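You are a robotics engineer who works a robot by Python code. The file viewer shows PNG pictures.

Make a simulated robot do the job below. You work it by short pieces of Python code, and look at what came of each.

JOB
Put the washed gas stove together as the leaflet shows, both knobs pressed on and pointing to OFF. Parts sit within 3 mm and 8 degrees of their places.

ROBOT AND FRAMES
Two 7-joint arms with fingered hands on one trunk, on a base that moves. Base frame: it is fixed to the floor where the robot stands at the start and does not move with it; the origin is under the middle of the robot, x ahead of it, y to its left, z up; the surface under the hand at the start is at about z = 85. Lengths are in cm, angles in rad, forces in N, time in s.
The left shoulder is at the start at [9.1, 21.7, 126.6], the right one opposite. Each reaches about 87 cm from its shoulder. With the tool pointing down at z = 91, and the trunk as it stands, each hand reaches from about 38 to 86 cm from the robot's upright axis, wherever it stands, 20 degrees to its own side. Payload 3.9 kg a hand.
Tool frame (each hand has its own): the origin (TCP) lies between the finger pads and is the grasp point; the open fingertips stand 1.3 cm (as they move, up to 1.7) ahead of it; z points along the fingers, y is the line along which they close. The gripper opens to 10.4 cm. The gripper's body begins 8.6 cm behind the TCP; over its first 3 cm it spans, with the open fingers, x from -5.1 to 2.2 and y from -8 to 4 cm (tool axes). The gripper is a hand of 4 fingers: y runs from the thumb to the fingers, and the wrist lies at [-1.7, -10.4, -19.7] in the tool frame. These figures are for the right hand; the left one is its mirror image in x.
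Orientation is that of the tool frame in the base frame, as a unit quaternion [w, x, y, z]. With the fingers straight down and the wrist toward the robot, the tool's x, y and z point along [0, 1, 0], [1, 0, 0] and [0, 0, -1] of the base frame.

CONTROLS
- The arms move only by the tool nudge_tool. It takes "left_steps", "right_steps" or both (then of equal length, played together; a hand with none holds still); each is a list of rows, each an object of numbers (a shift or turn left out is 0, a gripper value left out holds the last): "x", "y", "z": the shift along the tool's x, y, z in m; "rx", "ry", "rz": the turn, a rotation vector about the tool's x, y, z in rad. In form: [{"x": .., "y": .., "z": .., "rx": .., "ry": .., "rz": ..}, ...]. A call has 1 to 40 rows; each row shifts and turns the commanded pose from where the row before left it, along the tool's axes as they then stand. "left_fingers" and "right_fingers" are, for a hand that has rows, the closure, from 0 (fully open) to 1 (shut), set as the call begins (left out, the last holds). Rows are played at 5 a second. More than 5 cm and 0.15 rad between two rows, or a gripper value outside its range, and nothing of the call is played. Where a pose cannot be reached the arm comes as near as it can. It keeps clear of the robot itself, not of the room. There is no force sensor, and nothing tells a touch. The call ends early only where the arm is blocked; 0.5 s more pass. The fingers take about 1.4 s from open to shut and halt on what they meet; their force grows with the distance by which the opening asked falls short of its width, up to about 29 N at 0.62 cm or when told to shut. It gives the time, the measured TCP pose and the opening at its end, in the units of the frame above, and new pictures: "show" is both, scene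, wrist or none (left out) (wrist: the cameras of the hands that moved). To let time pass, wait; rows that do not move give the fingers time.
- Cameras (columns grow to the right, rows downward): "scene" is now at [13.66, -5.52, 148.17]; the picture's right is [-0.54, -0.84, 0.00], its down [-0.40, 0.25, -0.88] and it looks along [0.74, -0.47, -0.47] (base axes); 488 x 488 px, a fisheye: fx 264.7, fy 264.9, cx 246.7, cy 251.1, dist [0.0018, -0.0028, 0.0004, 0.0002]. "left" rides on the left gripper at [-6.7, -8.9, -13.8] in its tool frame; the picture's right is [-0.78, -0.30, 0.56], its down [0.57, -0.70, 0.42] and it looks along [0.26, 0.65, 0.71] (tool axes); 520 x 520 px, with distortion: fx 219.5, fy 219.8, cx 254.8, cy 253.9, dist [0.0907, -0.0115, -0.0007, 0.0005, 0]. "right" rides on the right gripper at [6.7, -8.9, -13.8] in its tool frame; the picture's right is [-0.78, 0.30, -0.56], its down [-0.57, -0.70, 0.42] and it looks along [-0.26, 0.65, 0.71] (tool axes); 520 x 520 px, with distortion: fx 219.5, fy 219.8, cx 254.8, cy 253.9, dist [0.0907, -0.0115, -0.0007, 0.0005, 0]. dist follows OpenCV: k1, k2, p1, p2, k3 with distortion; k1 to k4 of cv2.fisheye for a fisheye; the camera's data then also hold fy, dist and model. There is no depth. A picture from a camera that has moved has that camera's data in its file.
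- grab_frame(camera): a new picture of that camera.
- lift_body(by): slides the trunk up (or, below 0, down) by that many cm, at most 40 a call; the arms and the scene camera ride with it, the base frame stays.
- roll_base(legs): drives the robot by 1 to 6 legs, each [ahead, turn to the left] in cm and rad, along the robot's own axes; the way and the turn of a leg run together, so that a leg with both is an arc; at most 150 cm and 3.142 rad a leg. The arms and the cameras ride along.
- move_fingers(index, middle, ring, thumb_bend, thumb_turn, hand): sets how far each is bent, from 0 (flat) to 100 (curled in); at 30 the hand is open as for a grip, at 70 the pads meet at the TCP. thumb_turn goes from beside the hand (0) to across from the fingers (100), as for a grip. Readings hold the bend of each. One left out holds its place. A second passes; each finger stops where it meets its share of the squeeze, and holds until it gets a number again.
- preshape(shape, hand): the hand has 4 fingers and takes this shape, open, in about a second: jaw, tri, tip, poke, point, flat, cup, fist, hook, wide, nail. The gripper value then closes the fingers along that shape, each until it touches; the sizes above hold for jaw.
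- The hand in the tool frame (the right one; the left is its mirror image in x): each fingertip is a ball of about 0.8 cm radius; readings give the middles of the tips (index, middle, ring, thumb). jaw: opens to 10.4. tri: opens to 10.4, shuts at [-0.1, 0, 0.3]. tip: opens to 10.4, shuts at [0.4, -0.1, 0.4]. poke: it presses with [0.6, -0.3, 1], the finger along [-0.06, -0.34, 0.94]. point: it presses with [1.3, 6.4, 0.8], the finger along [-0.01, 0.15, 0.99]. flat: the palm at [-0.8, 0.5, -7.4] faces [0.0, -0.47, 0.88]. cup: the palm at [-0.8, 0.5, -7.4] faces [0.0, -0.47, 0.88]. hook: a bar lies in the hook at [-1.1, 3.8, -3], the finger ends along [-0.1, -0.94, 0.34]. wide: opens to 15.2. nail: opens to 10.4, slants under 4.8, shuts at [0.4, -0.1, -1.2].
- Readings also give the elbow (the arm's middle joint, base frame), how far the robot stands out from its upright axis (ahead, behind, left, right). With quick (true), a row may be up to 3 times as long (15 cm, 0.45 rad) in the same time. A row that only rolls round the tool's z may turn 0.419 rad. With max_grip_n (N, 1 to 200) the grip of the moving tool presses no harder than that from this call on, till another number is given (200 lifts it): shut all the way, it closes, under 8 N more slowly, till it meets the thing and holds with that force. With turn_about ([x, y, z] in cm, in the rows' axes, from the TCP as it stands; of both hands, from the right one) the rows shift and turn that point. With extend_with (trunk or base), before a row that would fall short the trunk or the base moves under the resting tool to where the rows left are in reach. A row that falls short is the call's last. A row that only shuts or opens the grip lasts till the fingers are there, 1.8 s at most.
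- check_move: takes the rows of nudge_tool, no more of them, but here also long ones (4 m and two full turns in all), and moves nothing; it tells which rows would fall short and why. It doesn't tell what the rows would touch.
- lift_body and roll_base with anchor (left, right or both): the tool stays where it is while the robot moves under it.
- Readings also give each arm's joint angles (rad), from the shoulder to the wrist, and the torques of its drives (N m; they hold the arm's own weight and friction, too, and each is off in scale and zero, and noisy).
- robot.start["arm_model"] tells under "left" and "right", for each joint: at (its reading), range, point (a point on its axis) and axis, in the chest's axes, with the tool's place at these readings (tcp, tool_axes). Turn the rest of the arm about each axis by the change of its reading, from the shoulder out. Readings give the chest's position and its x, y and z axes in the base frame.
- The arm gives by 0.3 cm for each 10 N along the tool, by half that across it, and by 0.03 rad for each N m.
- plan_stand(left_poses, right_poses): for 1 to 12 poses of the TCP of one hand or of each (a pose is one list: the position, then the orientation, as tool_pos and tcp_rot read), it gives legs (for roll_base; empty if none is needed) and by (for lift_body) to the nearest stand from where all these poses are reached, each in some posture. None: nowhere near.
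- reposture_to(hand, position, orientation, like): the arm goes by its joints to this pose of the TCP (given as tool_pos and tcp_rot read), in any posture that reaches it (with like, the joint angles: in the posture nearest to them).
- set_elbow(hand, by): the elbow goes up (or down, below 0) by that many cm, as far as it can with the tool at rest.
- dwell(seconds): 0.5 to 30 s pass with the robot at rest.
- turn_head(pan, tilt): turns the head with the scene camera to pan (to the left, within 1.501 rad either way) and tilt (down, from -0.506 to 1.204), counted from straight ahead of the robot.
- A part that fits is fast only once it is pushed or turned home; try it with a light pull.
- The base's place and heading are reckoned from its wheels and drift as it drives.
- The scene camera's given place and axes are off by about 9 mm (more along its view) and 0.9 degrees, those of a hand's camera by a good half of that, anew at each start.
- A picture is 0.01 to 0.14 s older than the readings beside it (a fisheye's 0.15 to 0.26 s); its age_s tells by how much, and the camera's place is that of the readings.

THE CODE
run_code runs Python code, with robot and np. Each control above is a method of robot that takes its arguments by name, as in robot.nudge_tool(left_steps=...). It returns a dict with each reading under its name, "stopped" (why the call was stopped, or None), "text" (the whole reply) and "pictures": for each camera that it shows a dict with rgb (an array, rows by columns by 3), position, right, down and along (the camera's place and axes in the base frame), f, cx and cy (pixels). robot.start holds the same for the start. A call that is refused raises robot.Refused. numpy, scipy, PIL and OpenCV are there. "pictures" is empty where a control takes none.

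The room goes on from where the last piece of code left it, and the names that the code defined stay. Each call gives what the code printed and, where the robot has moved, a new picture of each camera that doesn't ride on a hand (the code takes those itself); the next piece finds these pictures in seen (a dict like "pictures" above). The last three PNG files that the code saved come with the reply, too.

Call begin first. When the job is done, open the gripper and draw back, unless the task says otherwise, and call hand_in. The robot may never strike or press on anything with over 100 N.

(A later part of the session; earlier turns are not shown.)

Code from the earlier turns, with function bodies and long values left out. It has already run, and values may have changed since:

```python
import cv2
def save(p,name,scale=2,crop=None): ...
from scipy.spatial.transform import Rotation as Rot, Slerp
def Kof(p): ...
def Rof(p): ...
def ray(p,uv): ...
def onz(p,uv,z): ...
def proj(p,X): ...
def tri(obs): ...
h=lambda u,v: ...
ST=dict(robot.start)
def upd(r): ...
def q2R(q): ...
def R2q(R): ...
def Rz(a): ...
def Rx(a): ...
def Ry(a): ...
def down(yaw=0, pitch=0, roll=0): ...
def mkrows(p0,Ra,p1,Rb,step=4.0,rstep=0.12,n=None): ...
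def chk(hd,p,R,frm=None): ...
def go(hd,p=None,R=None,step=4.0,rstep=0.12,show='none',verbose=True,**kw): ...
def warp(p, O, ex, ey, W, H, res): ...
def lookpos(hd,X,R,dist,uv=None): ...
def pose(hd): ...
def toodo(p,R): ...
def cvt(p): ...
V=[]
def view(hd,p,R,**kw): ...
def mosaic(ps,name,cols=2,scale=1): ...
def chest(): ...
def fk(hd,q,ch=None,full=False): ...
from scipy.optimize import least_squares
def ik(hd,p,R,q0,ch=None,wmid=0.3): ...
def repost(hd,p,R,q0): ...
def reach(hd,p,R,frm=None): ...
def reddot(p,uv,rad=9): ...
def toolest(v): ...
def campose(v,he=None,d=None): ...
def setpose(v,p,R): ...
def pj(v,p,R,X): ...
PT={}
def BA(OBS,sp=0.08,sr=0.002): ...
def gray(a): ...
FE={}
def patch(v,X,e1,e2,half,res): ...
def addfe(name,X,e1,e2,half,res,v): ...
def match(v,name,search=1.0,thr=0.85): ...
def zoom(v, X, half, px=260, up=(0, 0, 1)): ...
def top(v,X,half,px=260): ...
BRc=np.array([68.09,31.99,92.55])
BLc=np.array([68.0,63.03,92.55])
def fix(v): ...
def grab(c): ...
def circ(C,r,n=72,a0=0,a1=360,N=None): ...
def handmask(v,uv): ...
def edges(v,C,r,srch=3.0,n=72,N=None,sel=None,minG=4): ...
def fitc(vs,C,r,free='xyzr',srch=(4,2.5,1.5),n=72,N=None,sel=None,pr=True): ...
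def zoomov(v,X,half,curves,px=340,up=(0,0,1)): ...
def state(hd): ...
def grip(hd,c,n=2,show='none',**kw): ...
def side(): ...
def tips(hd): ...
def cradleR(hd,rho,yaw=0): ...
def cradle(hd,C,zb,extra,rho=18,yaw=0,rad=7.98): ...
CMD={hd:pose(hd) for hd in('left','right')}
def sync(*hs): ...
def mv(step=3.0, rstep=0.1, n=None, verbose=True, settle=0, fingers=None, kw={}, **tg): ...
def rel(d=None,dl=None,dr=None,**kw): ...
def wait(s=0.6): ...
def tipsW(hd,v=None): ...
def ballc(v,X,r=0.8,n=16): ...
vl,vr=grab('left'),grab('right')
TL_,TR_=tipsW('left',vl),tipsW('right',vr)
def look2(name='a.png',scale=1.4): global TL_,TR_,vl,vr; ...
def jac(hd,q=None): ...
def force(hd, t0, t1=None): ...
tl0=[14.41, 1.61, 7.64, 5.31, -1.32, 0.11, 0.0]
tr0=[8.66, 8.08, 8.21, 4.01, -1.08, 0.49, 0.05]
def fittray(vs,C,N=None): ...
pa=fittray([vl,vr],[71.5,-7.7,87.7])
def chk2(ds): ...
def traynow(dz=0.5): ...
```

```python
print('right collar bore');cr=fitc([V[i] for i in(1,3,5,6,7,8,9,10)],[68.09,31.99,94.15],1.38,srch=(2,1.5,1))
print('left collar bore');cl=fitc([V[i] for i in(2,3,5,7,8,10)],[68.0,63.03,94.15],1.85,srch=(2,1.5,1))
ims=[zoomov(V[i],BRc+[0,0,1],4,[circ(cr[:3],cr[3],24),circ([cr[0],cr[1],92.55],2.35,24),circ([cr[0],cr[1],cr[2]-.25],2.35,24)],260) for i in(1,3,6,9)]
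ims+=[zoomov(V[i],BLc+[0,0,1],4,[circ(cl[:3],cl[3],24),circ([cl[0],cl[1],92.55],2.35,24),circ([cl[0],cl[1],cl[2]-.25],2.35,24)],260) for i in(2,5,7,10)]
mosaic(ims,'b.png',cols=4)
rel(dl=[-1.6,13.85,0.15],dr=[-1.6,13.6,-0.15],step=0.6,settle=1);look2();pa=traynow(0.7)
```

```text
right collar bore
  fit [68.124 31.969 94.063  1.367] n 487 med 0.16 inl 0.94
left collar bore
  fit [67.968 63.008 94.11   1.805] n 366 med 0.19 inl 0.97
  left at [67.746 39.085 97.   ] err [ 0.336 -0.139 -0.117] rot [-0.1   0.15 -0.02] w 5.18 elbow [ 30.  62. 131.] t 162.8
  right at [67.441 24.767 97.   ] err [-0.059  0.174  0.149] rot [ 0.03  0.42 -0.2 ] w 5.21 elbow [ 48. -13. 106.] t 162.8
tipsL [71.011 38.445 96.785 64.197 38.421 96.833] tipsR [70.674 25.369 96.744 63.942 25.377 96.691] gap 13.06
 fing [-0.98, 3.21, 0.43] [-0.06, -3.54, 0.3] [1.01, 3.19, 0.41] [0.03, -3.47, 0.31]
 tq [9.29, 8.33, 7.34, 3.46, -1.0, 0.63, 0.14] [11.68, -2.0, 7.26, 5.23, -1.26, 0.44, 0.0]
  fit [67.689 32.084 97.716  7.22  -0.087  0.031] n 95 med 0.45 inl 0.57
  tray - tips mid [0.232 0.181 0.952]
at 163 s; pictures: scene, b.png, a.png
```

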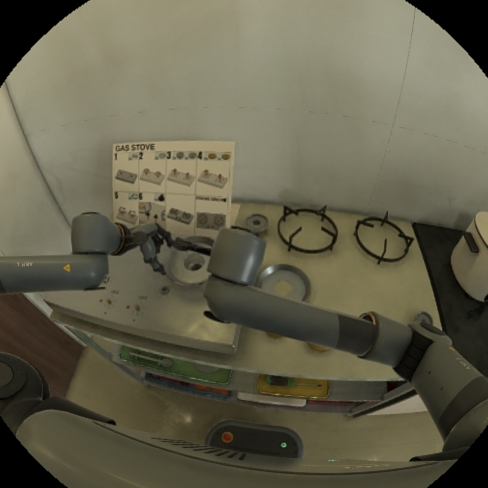

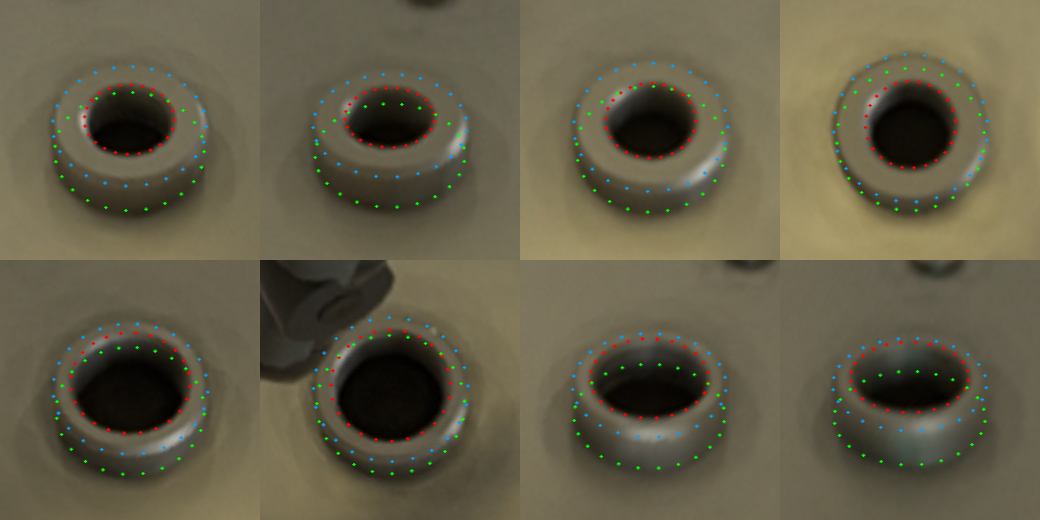

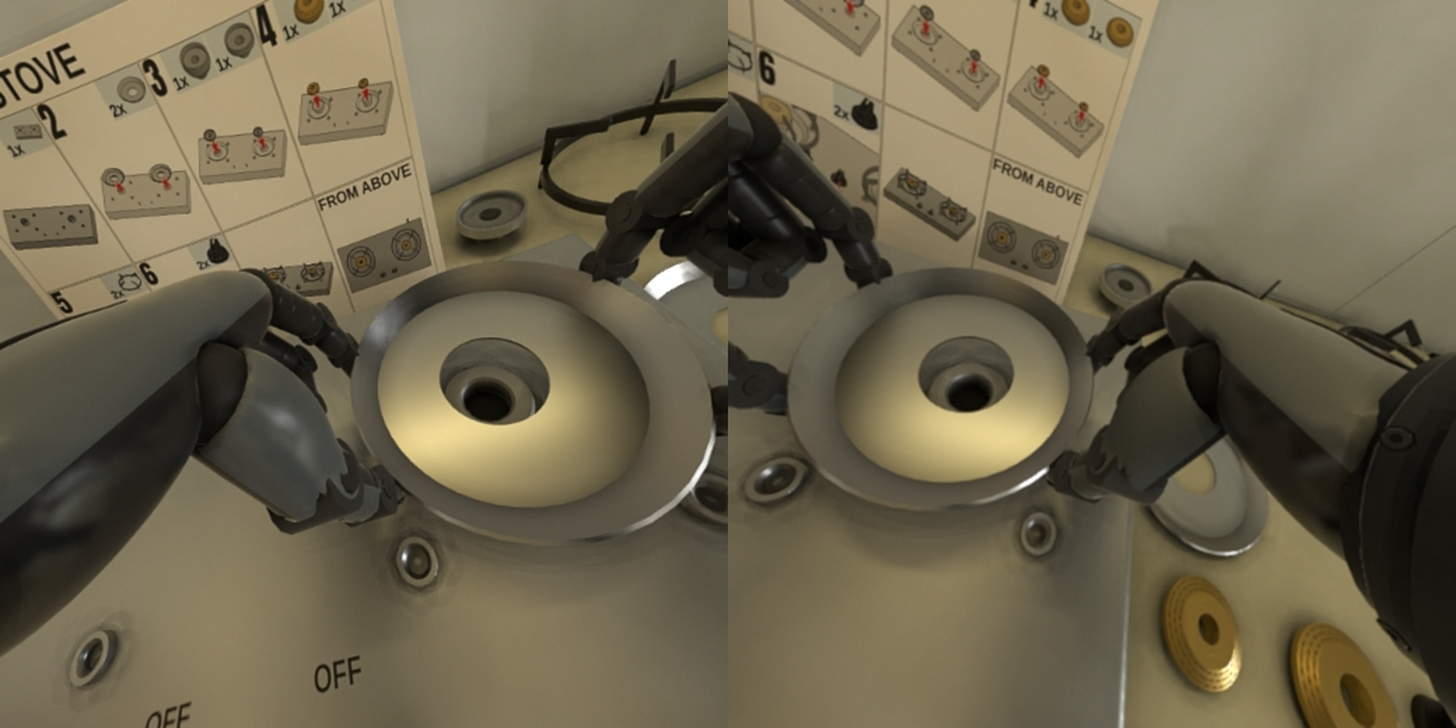

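```python
BRc=np.array([68.11,31.98,92.55]);BLc=np.array([67.98,63.02,92.55])
DOTS=['Lb','Ls','Rb','Rs']
def refine(v,extra=[],sp=0.12,sr=0.003,search=1.0,pr=True):
    p0,Ra=campose(v);setpose(v,p0,Ra)
    for it in range(2):
        ob=[]
        for k in FE:
            m=match(v,k,search,0.88)
            if m: ob.append((PT[k],m[0],0.3))
        for k in DOTS:
            c=(PT[k]-v['position'])@Rof(v)
            if c[2]>3 and np.hypot(c[0],c[1])/c[2]<1.6:
                uv=proj(v,PT[k])
                if 6<min(uv) and max(uv)<513:
                    u2=reddot(v,uv,11)
                    if u2 is not None and np.linalg.norm(u2-uv)<6: ob.append((PT[k],u2,0.4))
        ob+=extra
        if not ob:
            if pr: print('  refine: no marks')
            return v
        X=np.array([o[0] for o in ob]);U=np.array([o[1] for o in ob]);s=np.array([o[2] for o in ob])
        f=lambda x:np.r_[((pj(v,p0+x[:3],cv2.Rodrigues(x[3:])[0]@Ra,X)-U)/s[:,None]).ravel(),x[:3]/sp,x[3:]/sr]
        so=least_squares(f,np.zeros(6),loss='soft_l1',f_scale=2);x=so.x
        setpose(v,p0+x[:3],cv2.Rodrigues(x[3:])[0]@Ra)
    if pr: print('  refine',v['cam'],len(ob),'rms %.2f'%np.sqrt(np.mean((pj(v,v['position'],Rof(v),X)-U)**2)),x*[1,1,1,57.3,57.3,57.3])
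    return v
def holenow(pa,Bc,rb,zb):
    refine(vl);refine(vr)
    a=fitc([vl,vr],pa[:3],7.22,free='xyzab',N=[pa[4],pa[5],1],srch=(6,3,1.5));N=np.array([a[4],a[5],1]);N/=np.linalg.norm(N)
    f=fitc([vl,vr],a[:3]-N*0.95,5.87,free='xyzab',N=N,srch=(4,2,1.5));N=np.array([f[4],f[5],1]);N/=np.linalg.norm(N)
    hh=fitc([vl,vr],f[:3]-N*0.08,2.52,free='xyz',N=N,srch=(3,1.5))
    c=fitc([vl,vr],[Bc[0],Bc[1],zb],rb,free='xy',srch=(3,1.5))
    ims=[zoomov(v,hh[:3],4.5,[circ(hh[:3],2.52,36,N=N),circ(c[:3],rb,24)],450) for v in(vl,vr)];mosaic(ims,'b.png')
    print('hole - collar',hh[:3]-c[:3]);return a,hh,c
a,hh,c=holenow(pa,BRc,1.367,94.07)
```

```text
refine left 17 rms 0.08 [-0.04   0.049 -0.027  0.029 -0.004  0.081]
  refine right 11 rms 0.11 [-0.003 -0.033  0.048  0.074 -0.045  0.078]
  fit [67.9   31.981 97.807  7.22  -0.041 -0.005] n 125 med 0.15 inl 0.91
  fit [67.895 31.99  96.771  5.87  -0.048 -0.004] n 140 med 0.15 inl 0.94
  fit [67.964 31.993 96.7    2.52 ] n 144 med 0.10 inl 0.99
  fit [68.08  31.937 94.07   1.367] n 112 med 0.42 inl 0.63
hole - collar [-0.116  0.056  2.63 ]
at 163 s; pictures: b.png
```

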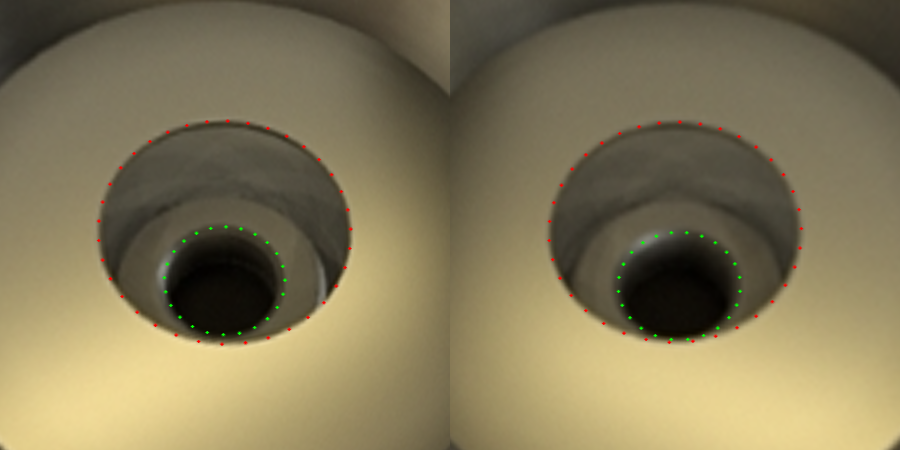

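```python
d=np.r_[BRc[:2]-hh[:2],-2.1]
rel(d,step=0.4,settle=2);look2();a[:3]+=d;a,hh,c=holenow(a,BRc,1.367,94.07)
```

```text
left at [67.733 39.112 94.8  ] err [ 0.177 -0.099 -0.217] rot [-0.1   0.15 -0.02] w 5.23 elbow [ 31.  62. 130.] t 164.9
  right at [67.479 24.708 94.84 ] err [-0.167  0.127  0.089] rot [ 0.05  0.26 -0.22] w 5.25 elbow [ 47. -14. 105.] t 164.9
tipsL [71.146 38.391 94.649 64.271 38.426 94.628] tipsR [70.965 25.181 94.655 64.168 25.224 94.701] gap 13.21
 fing [-1.07, 3.26, 0.38] [-0.06, -3.54, 0.3] [0.91, 3.33, 0.42] [-0.02, -3.4, 0.22]
 tq [9.77, 8.47, 7.0, 3.63, -0.9, 0.65, 0.01] [12.03, -2.58, 6.87, 5.38, -1.34, 0.47, 0.05]
  refine left 17 rms 0.11 [-0.071 -0.02  -0.003  0.059 -0.018  0.045]
  refine right 10 rms 0.15 [-0.013  0.017 -0.032  0.092  0.104  0.187]
  fit [67.99  31.915 95.639  7.22  -0.041  0.004] n 128 med 0.24 inl 0.84
  fit [67.982 31.919 94.613  5.87  -0.045  0.003] n 142 med 0.29 inl 0.79
  fit [68.078 31.913 94.479  2.52 ] n 144 med 0.10 inl 1.00
  fit [68.035 31.959 94.07   1.367] n 126 med 0.53 inl 0.52
hole - collar [ 0.043 -0.046  0.409]
at 165 s; pictures: scene, a.png, b.png
```

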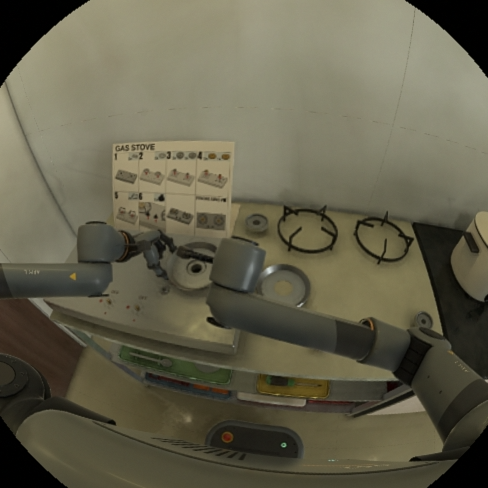

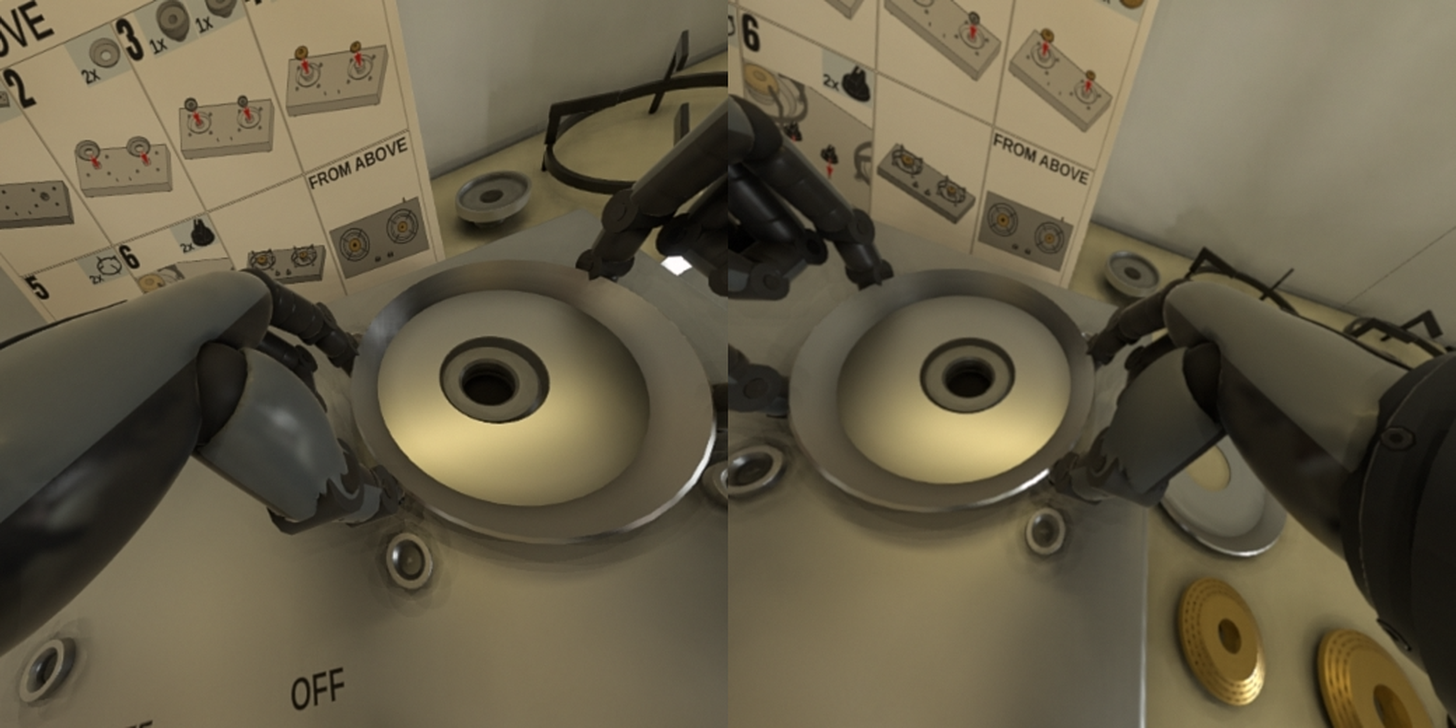

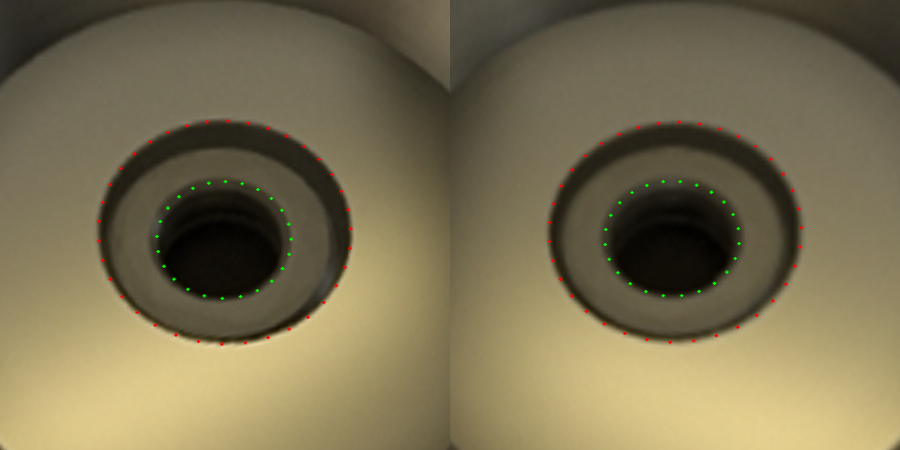

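```python
rel([0.03,0.04,-1.15],step=0.25,settle=2);look2('b.png')
rel(dl=[0,0.6,0],dr=[0,-0.6,0],step=0.06,settle=1)
rel(dl=[0,0.7,0],dr=[0,-0.7,0],step=0.15,settle=2);look2()
```

```text
left at [67.921 38.967 93.66 ] err [ 0.335 -0.284 -0.207] rot [ 0.05  0.2  -0.03] w 5.18 elbow [ 31.  62. 129.] t 166.4
  right at [67.632 24.877 93.73 ] err [-0.043  0.257  0.129] rot [ 0.13  0.17 -0.13] w 5.3 elbow [ 46. -14. 105.] t 166.4
tipsL [71.266 38.324 93.531 64.391 38.352 93.522] tipsR [71.022 25.356 93.575 64.167 25.481 93.564] gap 12.92
 fing [-1.07, 3.26, 0.38] [-0.06, -3.54, 0.3] [0.91, 3.33, 0.42] [0.04, -3.47, 0.3]
 tq [8.91, 8.04, 5.62, 3.82, -0.75, 0.45, -0.06] [11.19, -2.8, 6.58, 5.17, -1.01, 0.29, -0.03]
  left at [67.756 39.662 93.71 ] err [ 0.17  -0.189 -0.157] rot [0.01 0.11 0.08] w 5.25 elbow [ 31.  62. 129.] t 169.0
  right at [67.603 24.247 93.66 ] err [-0.073  0.227  0.059] rot [ 0.13  0.17 -0.13] w 5.18 elbow [ 46. -14. 105.] t 169.0
  left at [67.766 40.261 93.66 ] err [ 0.18  -0.29  -0.207] rot [ 0.05  0.2  -0.03] w 5.24 elbow [ 31.  62. 130.] t 170.5
  right at [67.694 23.596 93.83 ] err [0.018 0.275 0.229] rot [ 0.13  0.17 -0.13] w 5.25 elbow [ 46. -15. 105.] t 170.5
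tipsL [71.179 39.619 93.516 64.304 39.651 93.499] tipsR [71.11  24.101 93.663 64.106 24.102 93.642] gap 15.53
 fing [-1.07, 3.26, 0.38] [-0.06, -3.54, 0.3] [0.91, 3.33, 0.42] [-0.1, -3.6, 0.27]
 tq [8.28, 9.11, 6.62, 2.14, -0.94, 0.37, 0.07] [11.58, -1.83, 6.75, 5.02, -1.08, 0.14, -0.02]
at 171 s; pictures: scene, b.png, a.png
```

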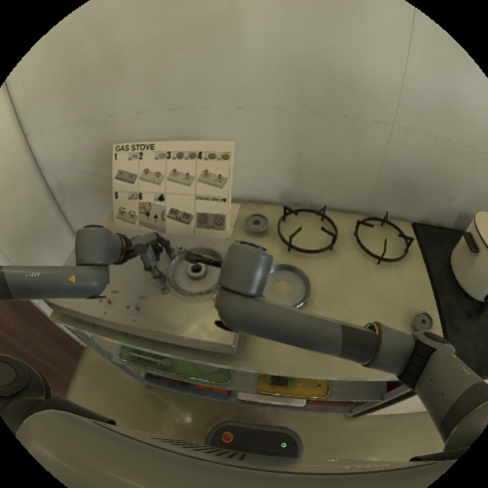

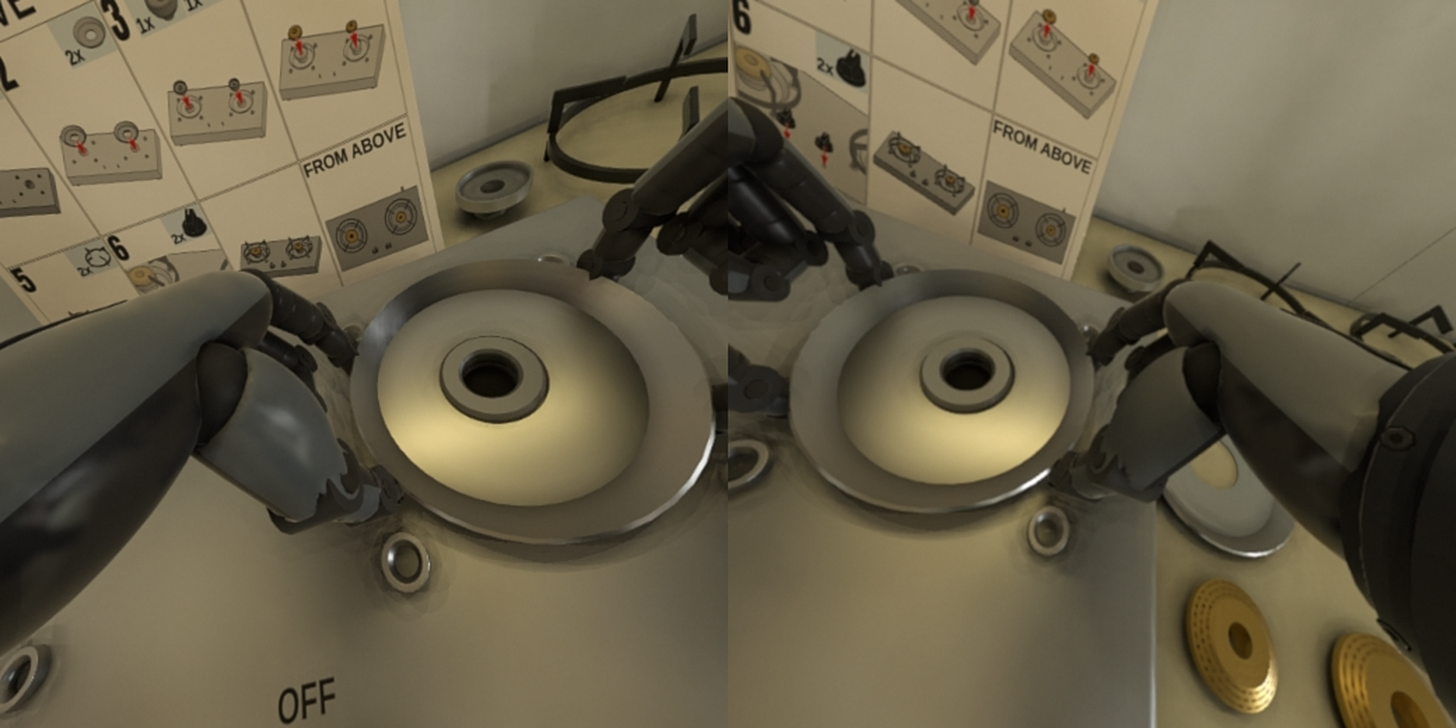

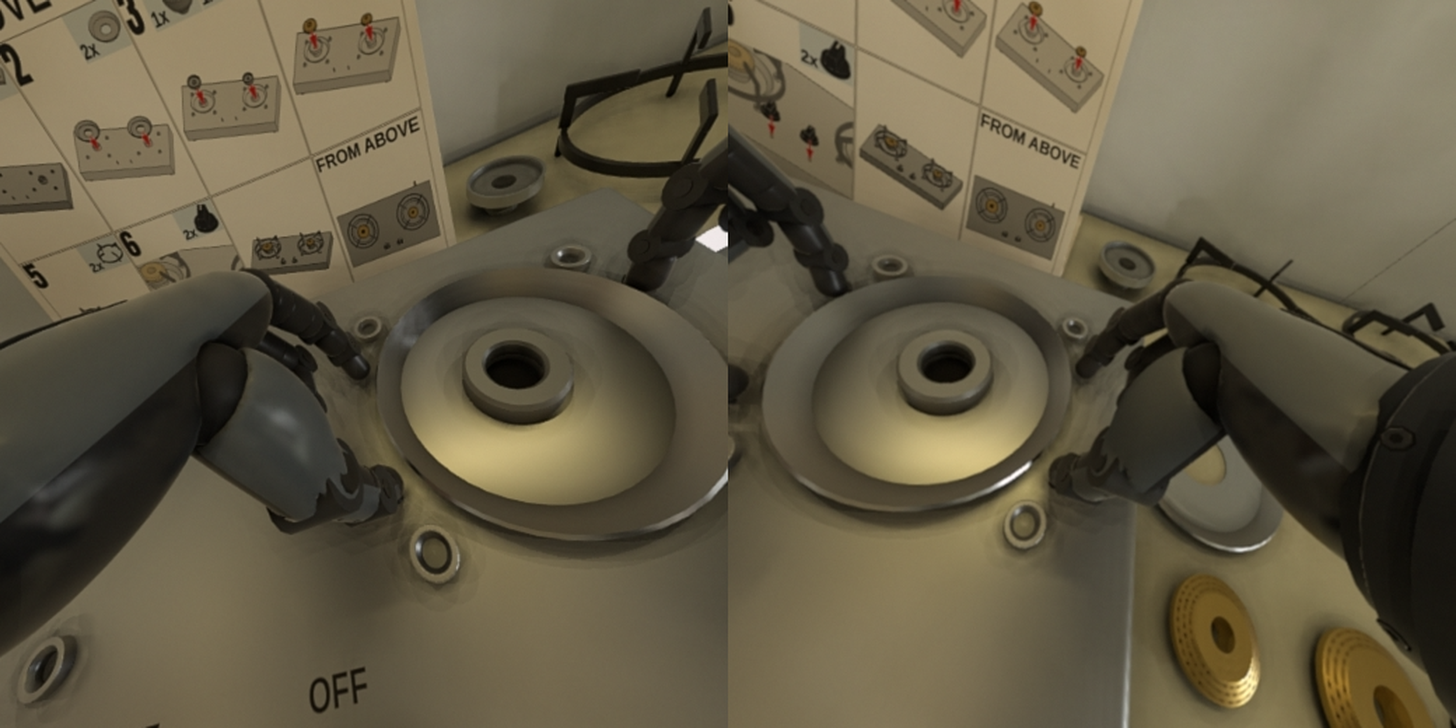

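```python
refine(vl);refine(vr);a=fitc([vl,vr],[68.1,32,93.75],7.22,free='xyzab',srch=(5,3,1.5))
rel(dl=[0,1,7],dr=[0,-1,7],step=2)
R,m,hc=cradleR('right',8)
mv(right=(np.array([71.6,7.0,100])-R@m,R),left=(CMD['left'][0]+[3,-4,3],None),step=3)
mv(right=(np.array([71.6,7.0,89])-R@m,R),step=2,settle=2)
vr=grab('right');TR_=tipsW('right',vr);print(TR_[[0,3]]);a=fitc([vr],[71.58,10.5,86.25],7.22,free='xyz');save(vr,'a.png',1.4)
```

```text
refine left 15 rms 0.09 [-0.07  -0.004  0.067 -0.039 -0.043  0.011]
  refine right 10 rms 0.14 [-0.067 -0.042 -0.087  0.081  0.118  0.069]
  fit [67.983 31.935 93.706  7.22  -0.004 -0.002] n 115 med 0.26 inl 0.88
  left at [ 67.968  41.521 100.7  ] err [ 0.382 -0.03  -0.167] rot [-0.11  0.17  0.14] w 5.31 elbow [ 28.  62. 134.] t 171.9
  right at [ 67.846  22.521 100.69 ] err [0.171 0.201 0.089] rot [ 0.06  0.23 -0.07] w 5.25 elbow [ 48. -15. 106.] t 171.9
  right at [ 71.349   6.84  100.44 ] err [-0.26   0.314  0.133] rot [ 0.21  0.14 -0.06] w 5.25 elbow [ 45. -25. 108.] t 173.6
  left at [ 70.716  37.27  103.89 ] err [ 0.13  -0.281  0.023] rot [-0.11  0.17  0.14] w 5.31 elbow [ 32.  62. 132.] t 173.6
  right at [71.601  6.582 89.29 ] err [-0.008  0.055 -0.017] rot [ 0.21  0.14 -0.06] w 5.25 elbow [ 42. -25. 106.] t 175.3
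[[74.853  7.239 88.957]
 [68.081  7.166 88.939]]
  fit [71.594 10.533 86.144  7.22 ] n 65 med 0.12 inl 0.97
at 175 s; pictures: scene, a.png
```

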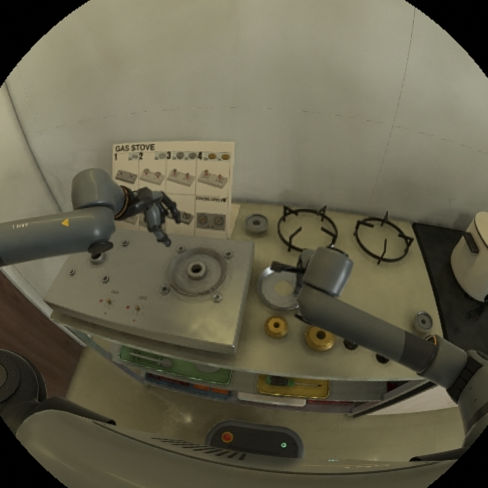

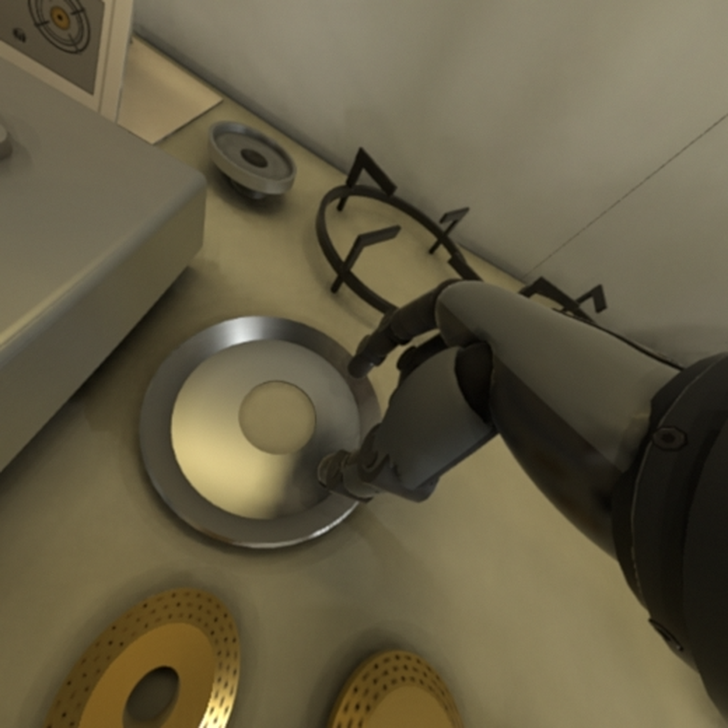

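```python
rel(dr=[0.1,0,86.22-88.95],step=0.5,settle=1)
rel(dr=[0,-5,0],step=0.5,settle=1)
vr=grab('right');TR_=tipsW('right',vr);print(TR_[[0,3]]);a=fitc([vr],[71.58,TR_[0,1]+4.75,86.2],7.22,free='xyz',srch=(10,5,2));save(vr,'a.png',1.4)
```

```text
right at [71.654  6.705 86.61 ] err [-0.055  0.179  0.033] rot [ 0.21  0.14 -0.06] w 5.25 elbow [ 41. -25. 105.] t 176.9
  right at [71.661  1.689 86.62 ] err [-0.049  0.163  0.043] rot [ 0.21  0.14 -0.06] w 5.23 elbow [ 39. -28. 106.] t 179.3
[[75.053  2.27  86.351]
 [68.189  2.189 86.341]]
  fit [71.488  6.462 86.183  7.22 ] n 61 med 0.19 inl 0.82
at 179 s; pictures: scene, a.png
```

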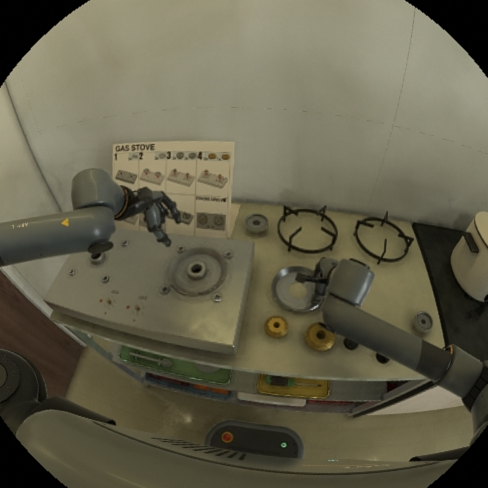

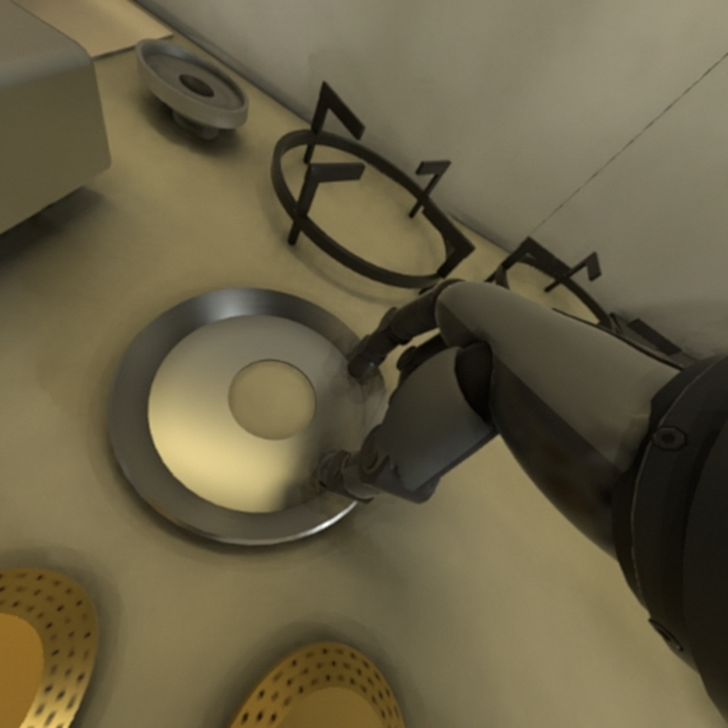

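```python
rel(dr=[0,-11,0],step=0.6,settle=1)
rel(dr=[0,1.2,0.3],n=2);rel(dr=[0,0,5],step=2,settle=1)
vr=grab('right');a=fitc([vr],[71.5,-4.55,86.2],7.22,free='xyz',srch=(10,5,2))
C2=a[:2].copy()
mv(right=cradle('right',C2,91,1.2),step=2)
mv(left=cradle('left',C2,100,3),step=3)
mv(left=cradle('left',C2,89,1.2),right=cradle('right',C2,89,1.2),step=2,settle=2)
look2();state('left');state('right')
```

```text
right at [71.606 -9.321 86.56 ] err [-0.103  0.153 -0.017] rot [ 0.21  0.14 -0.06] w 5.22 elbow [ 34. -35. 111.] t 183.4
  right at [71.638 -8.217 86.89 ] err [-0.071  0.057  0.013] rot [ 0.23 -0.02 -0.07] w 5.24 elbow [ 35. -34. 111.] t 184.2
  right at [71.733 -8.327 91.67 ] err [ 0.024 -0.053 -0.207] rot [ 0.23 -0.02 -0.07] w 5.27 elbow [ 35. -35. 113.] t 185.3
  fit [71.437 -4.543 86.059  7.22 ] n 64 med 0.20 inl 0.84
  right at [ 71.393 -13.404  91.12 ] err [-0.057  0.105 -0.076] rot [ 0.08 -0.05  0.06] w 5.27 elbow [ 31. -38. 117.] t 186.3
  left at [ 71.812   6.194 100.07 ] err [ 0.323 -0.12  -0.075] rot [ 0.22 -0.08 -0.22] w 5.31 elbow [ 52.  46. 120.] t 189.1
  left at [71.58   4.426 88.92 ] err [ 0.091 -0.089 -0.225] rot [ 0.22 -0.08 -0.22] w 5.31 elbow [ 52.  43. 115.] t 190.8
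  right at [ 71.237 -13.376  88.97 ] err [-0.212  0.132 -0.226] rot [ 0.09 -0.04 -0.04] w 5.27 elbow [ 31. -37. 115.] t 190.8
tipsL [74.937  3.707 88.842 68.062  3.739 88.834] tipsR [ 74.638 -12.809  88.844  67.773 -12.812  88.842] gap 16.53
 fing [-1.07, 3.26, 0.38] [-0.06, -3.54, 0.3] [1.0, 3.3, 0.4] [-0.07, -3.48, 0.32]
 tq [14.17, 3.34, 7.94, 5.56, -1.43, 0.06, 0.03] [8.51, 9.04, 8.79, 3.23, -1.03, 0.44, 0.04]
left [71.58   4.426 88.92 ] yaw 8.0 z [ 0.012 -0.305 -0.952] w 5.31 bend [50.0, 93.0, 95.0, 50.0, 100.0] 
  tips [[-1.07, 3.26, 0.38], [1.14, -0.24, -4.5], [3.08, -0.7, -5.41], [-0.06, -3.54, 0.3]] 
  q [1.08, 0.621, -1.541, 1.854, 0.393, -1.148, 2.03] elbow [ 51.886  43.413 115.11 ] chest z 124.67
right [ 71.237 -13.376  88.97 ] yaw -8.8 z [ 0.012  0.31  -0.95 ] w 5.27 bend [50.0, 93.0, 95.0, 49.0, 100.0] 
  tips [[1.0, 3.3, 0.4], [-1.05, -0.25, -4.55], [-2.98, -0.72, -5.43], [-0.07, -3.48, 0.32]] 
  q [0.206, 1.267, -0.707, 2.096, 0.576, -0.771, 1.306] elbow [ 31.042 -37.456 114.73 ] chest z 124.67
at 191 s; pictures: scene, a.png
```

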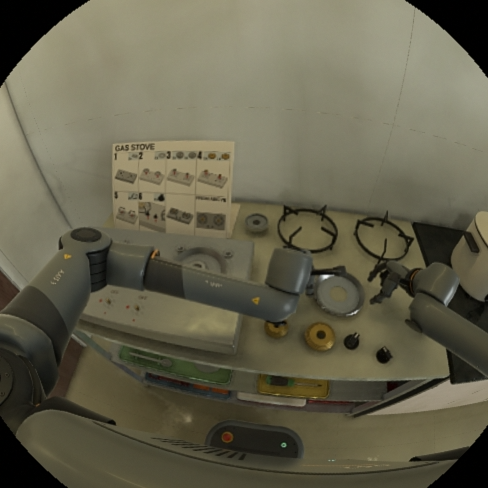

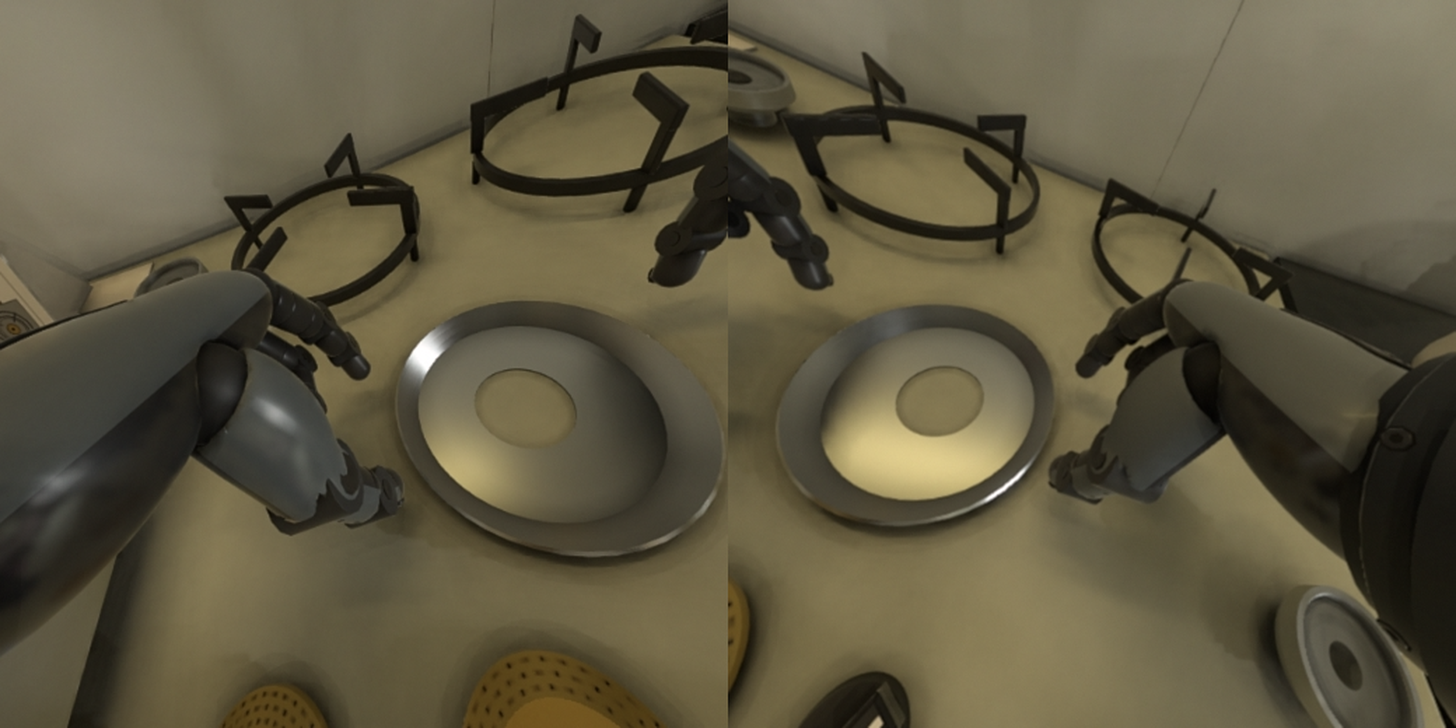

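```python
a=fitc([vl,vr],[C2[0],C2[1],86.2],7.22,free='xyz');C2=a[:2].copy()
ml,mr=TL_[[0,3]].mean(0),TR_[[0,3]].mean(0)
rel(dl=np.array([C2[0],C2[1]+7.9,86.1])-ml,dr=np.array([C2[0],C2[1]-7.9,86.1])-mr,step=0.5,settle=2);look2(None)
ml,mr=TL_[[0,3]].mean(0),TR_[[0,3]].mean(0)
rel(dl=np.array([C2[0],C2[1]+7.35,86.08])-ml,dr=np.array([C2[0],C2[1]-7.35,86.08])-mr,step=0.2,settle=2);look2(None)
tl0=list(ST['left_joint torques']);tr0=list(ST['right_joint torques'])
rel(dl=[0,-0.6,0],dr=[0,0.6,0],step=0.1,settle=2);print(force('left',tl0),force('right',tr0))
rel([0,0,1.5],step=0.3,settle=2);look2();print(force('left',tl0),force('right',tr0));traynow(0.3)
```

```text
fit [71.483 -4.538 86.125  7.22 ] n 130 med 0.28 inl 0.82
  left at [71.583  3.987 86.11 ] err [ 0.112 -0.167 -0.297] rot [ 0.22 -0.08 -0.22] w 5.31 elbow [ 51.  43. 113.] t 192.5
  right at [ 71.592 -12.905  86.23 ] err [-0.134  0.232 -0.223] rot [ 0.09 -0.04 -0.04] w 5.27 elbow [ 31. -37. 113.] t 192.5
tipsL [74.965  3.33  86.017 68.09   3.361 86.01 ] tipsR [ 74.957 -12.358  86.017  68.093 -12.361  86.017] gap 15.71
 fing [-1.07, 3.26, 0.38] [-0.06, -3.54, 0.3] [1.0, 3.3, 0.4] [-0.07, -3.48, 0.32]
 tq [14.33, 2.97, 7.55, 5.12, -1.36, -0.01, -0.03] [8.45, 8.06, 8.5, 3.6, -1.09, 0.41, 0.05]
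  left at [71.39   3.425 86.29 ] err [-0.037 -0.195 -0.183] rot [ 0.22 -0.08 -0.22] w 5.27 elbow [ 52.  43. 113.] t 193.7
  right at [ 71.564 -12.532  86.62 ] err [-0.119  0.132  0.104] rot [ 0.09 -0.04 -0.04] w 5.27 elbow [ 31. -36. 113.] t 193.7
tipsL [74.851  2.765 86.131 67.976  2.789 86.125] tipsR [ 74.954 -11.926  86.44   68.089 -11.919  86.438] gap 14.70
 fing [-1.07, 3.26, 0.38] [-0.06, -3.54, 0.3] [1.0, 3.3, 0.4] [-0.07, -3.48, 0.32]
 tq [14.83, 1.54, 7.62, 5.2, -1.33, 0.19, 0.06] [9.07, 8.49, 8.3, 3.54, -1.01, 0.46, 0.02]
  left at [71.733  2.966 86.28 ] err [ 0.306 -0.054 -0.193] rot [ 0.16 -0.18 -0.2 ] w 5.28 elbow [ 52.  42. 113.] t 195.8
  right at [ 71.646 -11.944  86.54 ] err [-0.038  0.12   0.024] rot [-0.08 -0.07  0.06] w 5.24 elbow [ 32. -36. 112.] t 195.8
[-0.7 -3.4  1.2] [ 0.2  4.6 -0.4]
  left at [71.608  2.953 87.74 ] err [ 0.181 -0.067 -0.233] rot [ 0.22 -0.11 -0.37] w 5.21 elbow [ 52.  42. 114.] t 197.7
  right at [ 71.73  -12.126  88.07 ] err [ 0.046 -0.061  0.054] rot [0.14 0.21 0.  ] w 5.26 elbow [ 32. -37. 113.] t 197.7
tipsL [75.018  2.241 87.616 68.164  2.337 87.508] tipsR [ 75.066 -11.539  87.812  68.196 -11.486  87.94 ] gap 13.80
 fing [-1.07, 3.26, 0.38] [0.01, -3.51, 0.38] [1.01, 3.28, 0.42] [0.03, -3.52, 0.26]
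 tq [15.69, -0.72, 8.49, 6.39, -1.66, 1.14, 0.3] [9.96, 5.71, 7.87, 5.91, -0.63, 1.36, 0.27]
[ 0.7 -4.7  0.1] [ 0.7  5.5 -0.4]
  fit [71.671 -4.556 87.707  7.22   0.02  -0.017] n 132 med 0.28 inl 0.88
  tray - tips mid [ 0.06   0.056 -0.011]
at 198 s; pictures: scene, a.png
```

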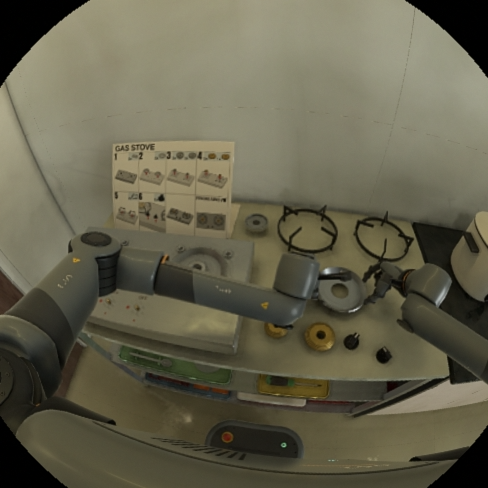

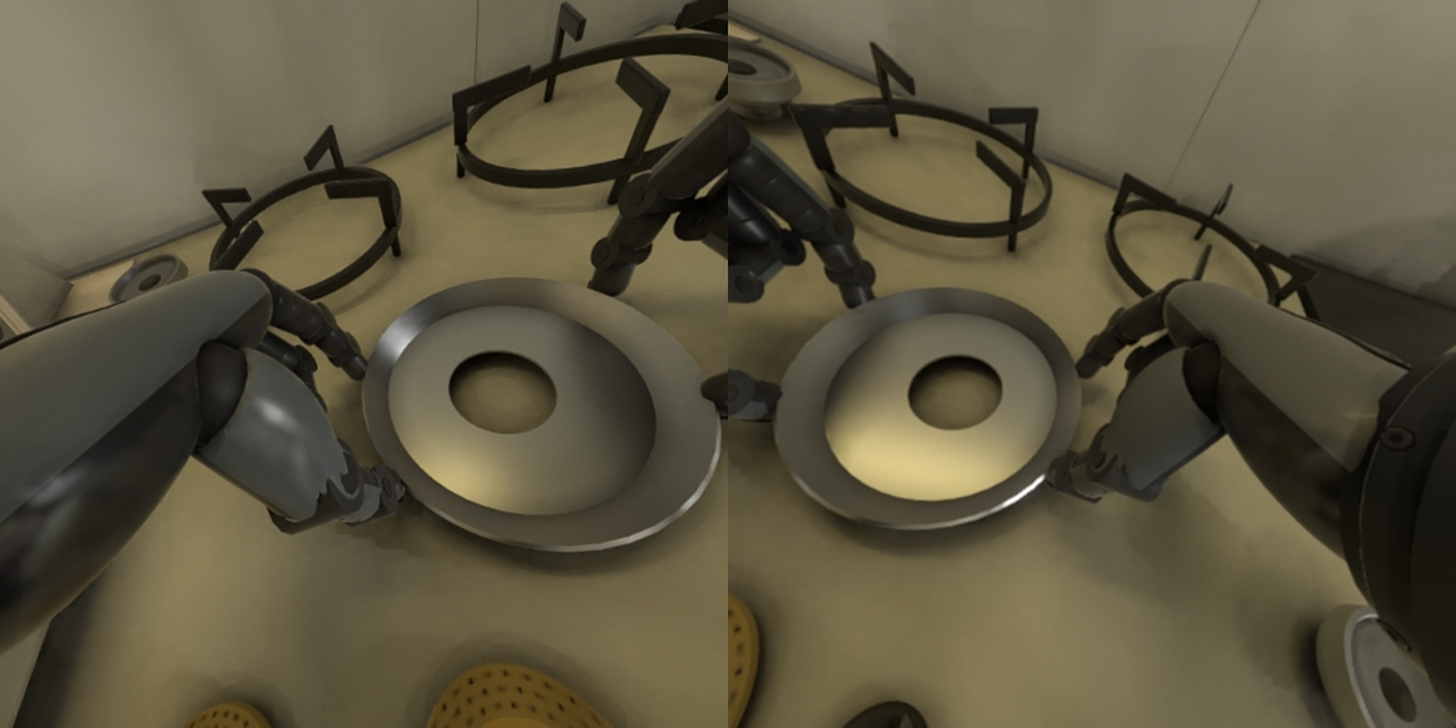

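```python
rel([0,0,-1.5],step=0.3,settle=1)
rel(dl=[0,0.8,0],dr=[0,-0.8,0],step=0.2,settle=1)
rel(dl=[0,0,-0.17],dr=[0,0,-0.45],n=2,settle=2);look2(None)
tl0=list(ST['left_joint torques']);tr0=list(ST['right_joint torques'])
rel(dl=[0,-0.9,0],dr=[0,0.9,0],step=0.12,settle=2);print(force('left',tl0),force('right',tr0))
rel([0,0,1.5],step=0.3,settle=2);look2();print(force('left',tl0),force('right',tr0));traynow(0.3)
```

```text
left at [71.527  2.937 86.15 ] err [ 0.1   -0.083 -0.323] rot [ 0.11 -0.04 -0.32] w 5.17 elbow [ 52.  42. 113.] t 199.3
  right at [ 71.603 -11.755  86.51 ] err [-0.081  0.31  -0.006] rot [ 0.17  0.07 -0.12] w 5.31 elbow [ 32. -36. 113.] t 199.3
  left at [71.58   3.754 86.22 ] err [ 0.153 -0.066 -0.253] rot [ 0.11 -0.04 -0.32] w 5.17 elbow [ 51.  42. 113.] t 200.7
  right at [ 71.611 -12.61   86.53 ] err [-0.073  0.255  0.014] rot [ 0.24  0.16 -0.11] w 5.24 elbow [ 31. -36. 113.] t 200.7
  left at [71.5    3.641 86.25 ] err [ 0.073 -0.179 -0.053] rot [ 0.02  0.03 -0.23] w 5.17 elbow [ 52.  43. 113.] t 201.7
  right at [ 71.561 -12.622  86.2  ] err [-0.122  0.243  0.134] rot [0.32 0.05 0.13] w 5.24 elbow [ 31. -37. 113.] t 201.7
tipsL [74.874  2.903 86.023 68.02   2.98  85.928] tipsR [ 74.976 -12.172  86.012  68.184 -12.046  86.063] gap 15.05
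 fing [-1.07, 3.26, 0.38] [0.01, -3.51, 0.38] [0.93, 3.32, 0.37] [0.01, -3.41, 0.3]
 tq [13.82, 2.96, 6.97, 4.7, -1.19, 0.02, -0.07] [8.05, 8.47, 7.55, 3.41, -0.88, 0.25, -0.01]
  left at [71.518  2.812 86.18 ] err [ 0.091 -0.108 -0.123] rot [ 0.21 -0.06 -0.06] w 5.35 elbow [ 51.  42. 113.] t 204.0
  right at [ 71.446 -12.036  86.31 ] err [-0.237 -0.072  0.244] rot [ 0.07  0.16 -0.27] w 5.25 elbow [ 32. -36. 112.] t 204.0
[-1.3 -4.   1.9] [ 1.5  6.1 -2.8]
  left at [71.471  2.89  87.56 ] err [ 0.044 -0.03  -0.243] rot [ 0.21 -0.06 -0.06] w 5.22 elbow [ 52.  42. 114.] t 205.8
  right at [ 71.565 -11.959  87.66 ] err [-0.119  0.005  0.094] rot [ 0.06  0.15 -0.17] w 5.37 elbow [ 32. -36. 113.] t 205.8
tipsL [74.783  2.277 87.314 68.041  2.28  87.318] tipsR [ 74.982 -11.402  87.373  68.126 -11.258  87.363] gap 13.61
 fing [-0.97, 3.16, 0.46] [0.01, -3.51, 0.38] [0.96, 3.31, 0.47] [0.0, -3.48, 0.46]
 tq [15.59, -0.17, 8.53, 6.69, -1.59, 1.1, 0.11] [9.95, 6.4, 7.83, 5.64, -0.72, 1.31, 0.12]
[-0.9 -4.7  2.6] [1.4 4.8 1.1]
  fit [71.848 -4.493 87.664  7.22  -0.019  0.005] n 130 med 0.24 inl 0.92
  tray - tips mid [0.365 0.033 0.322]
at 206 s; pictures: scene, a.png
```

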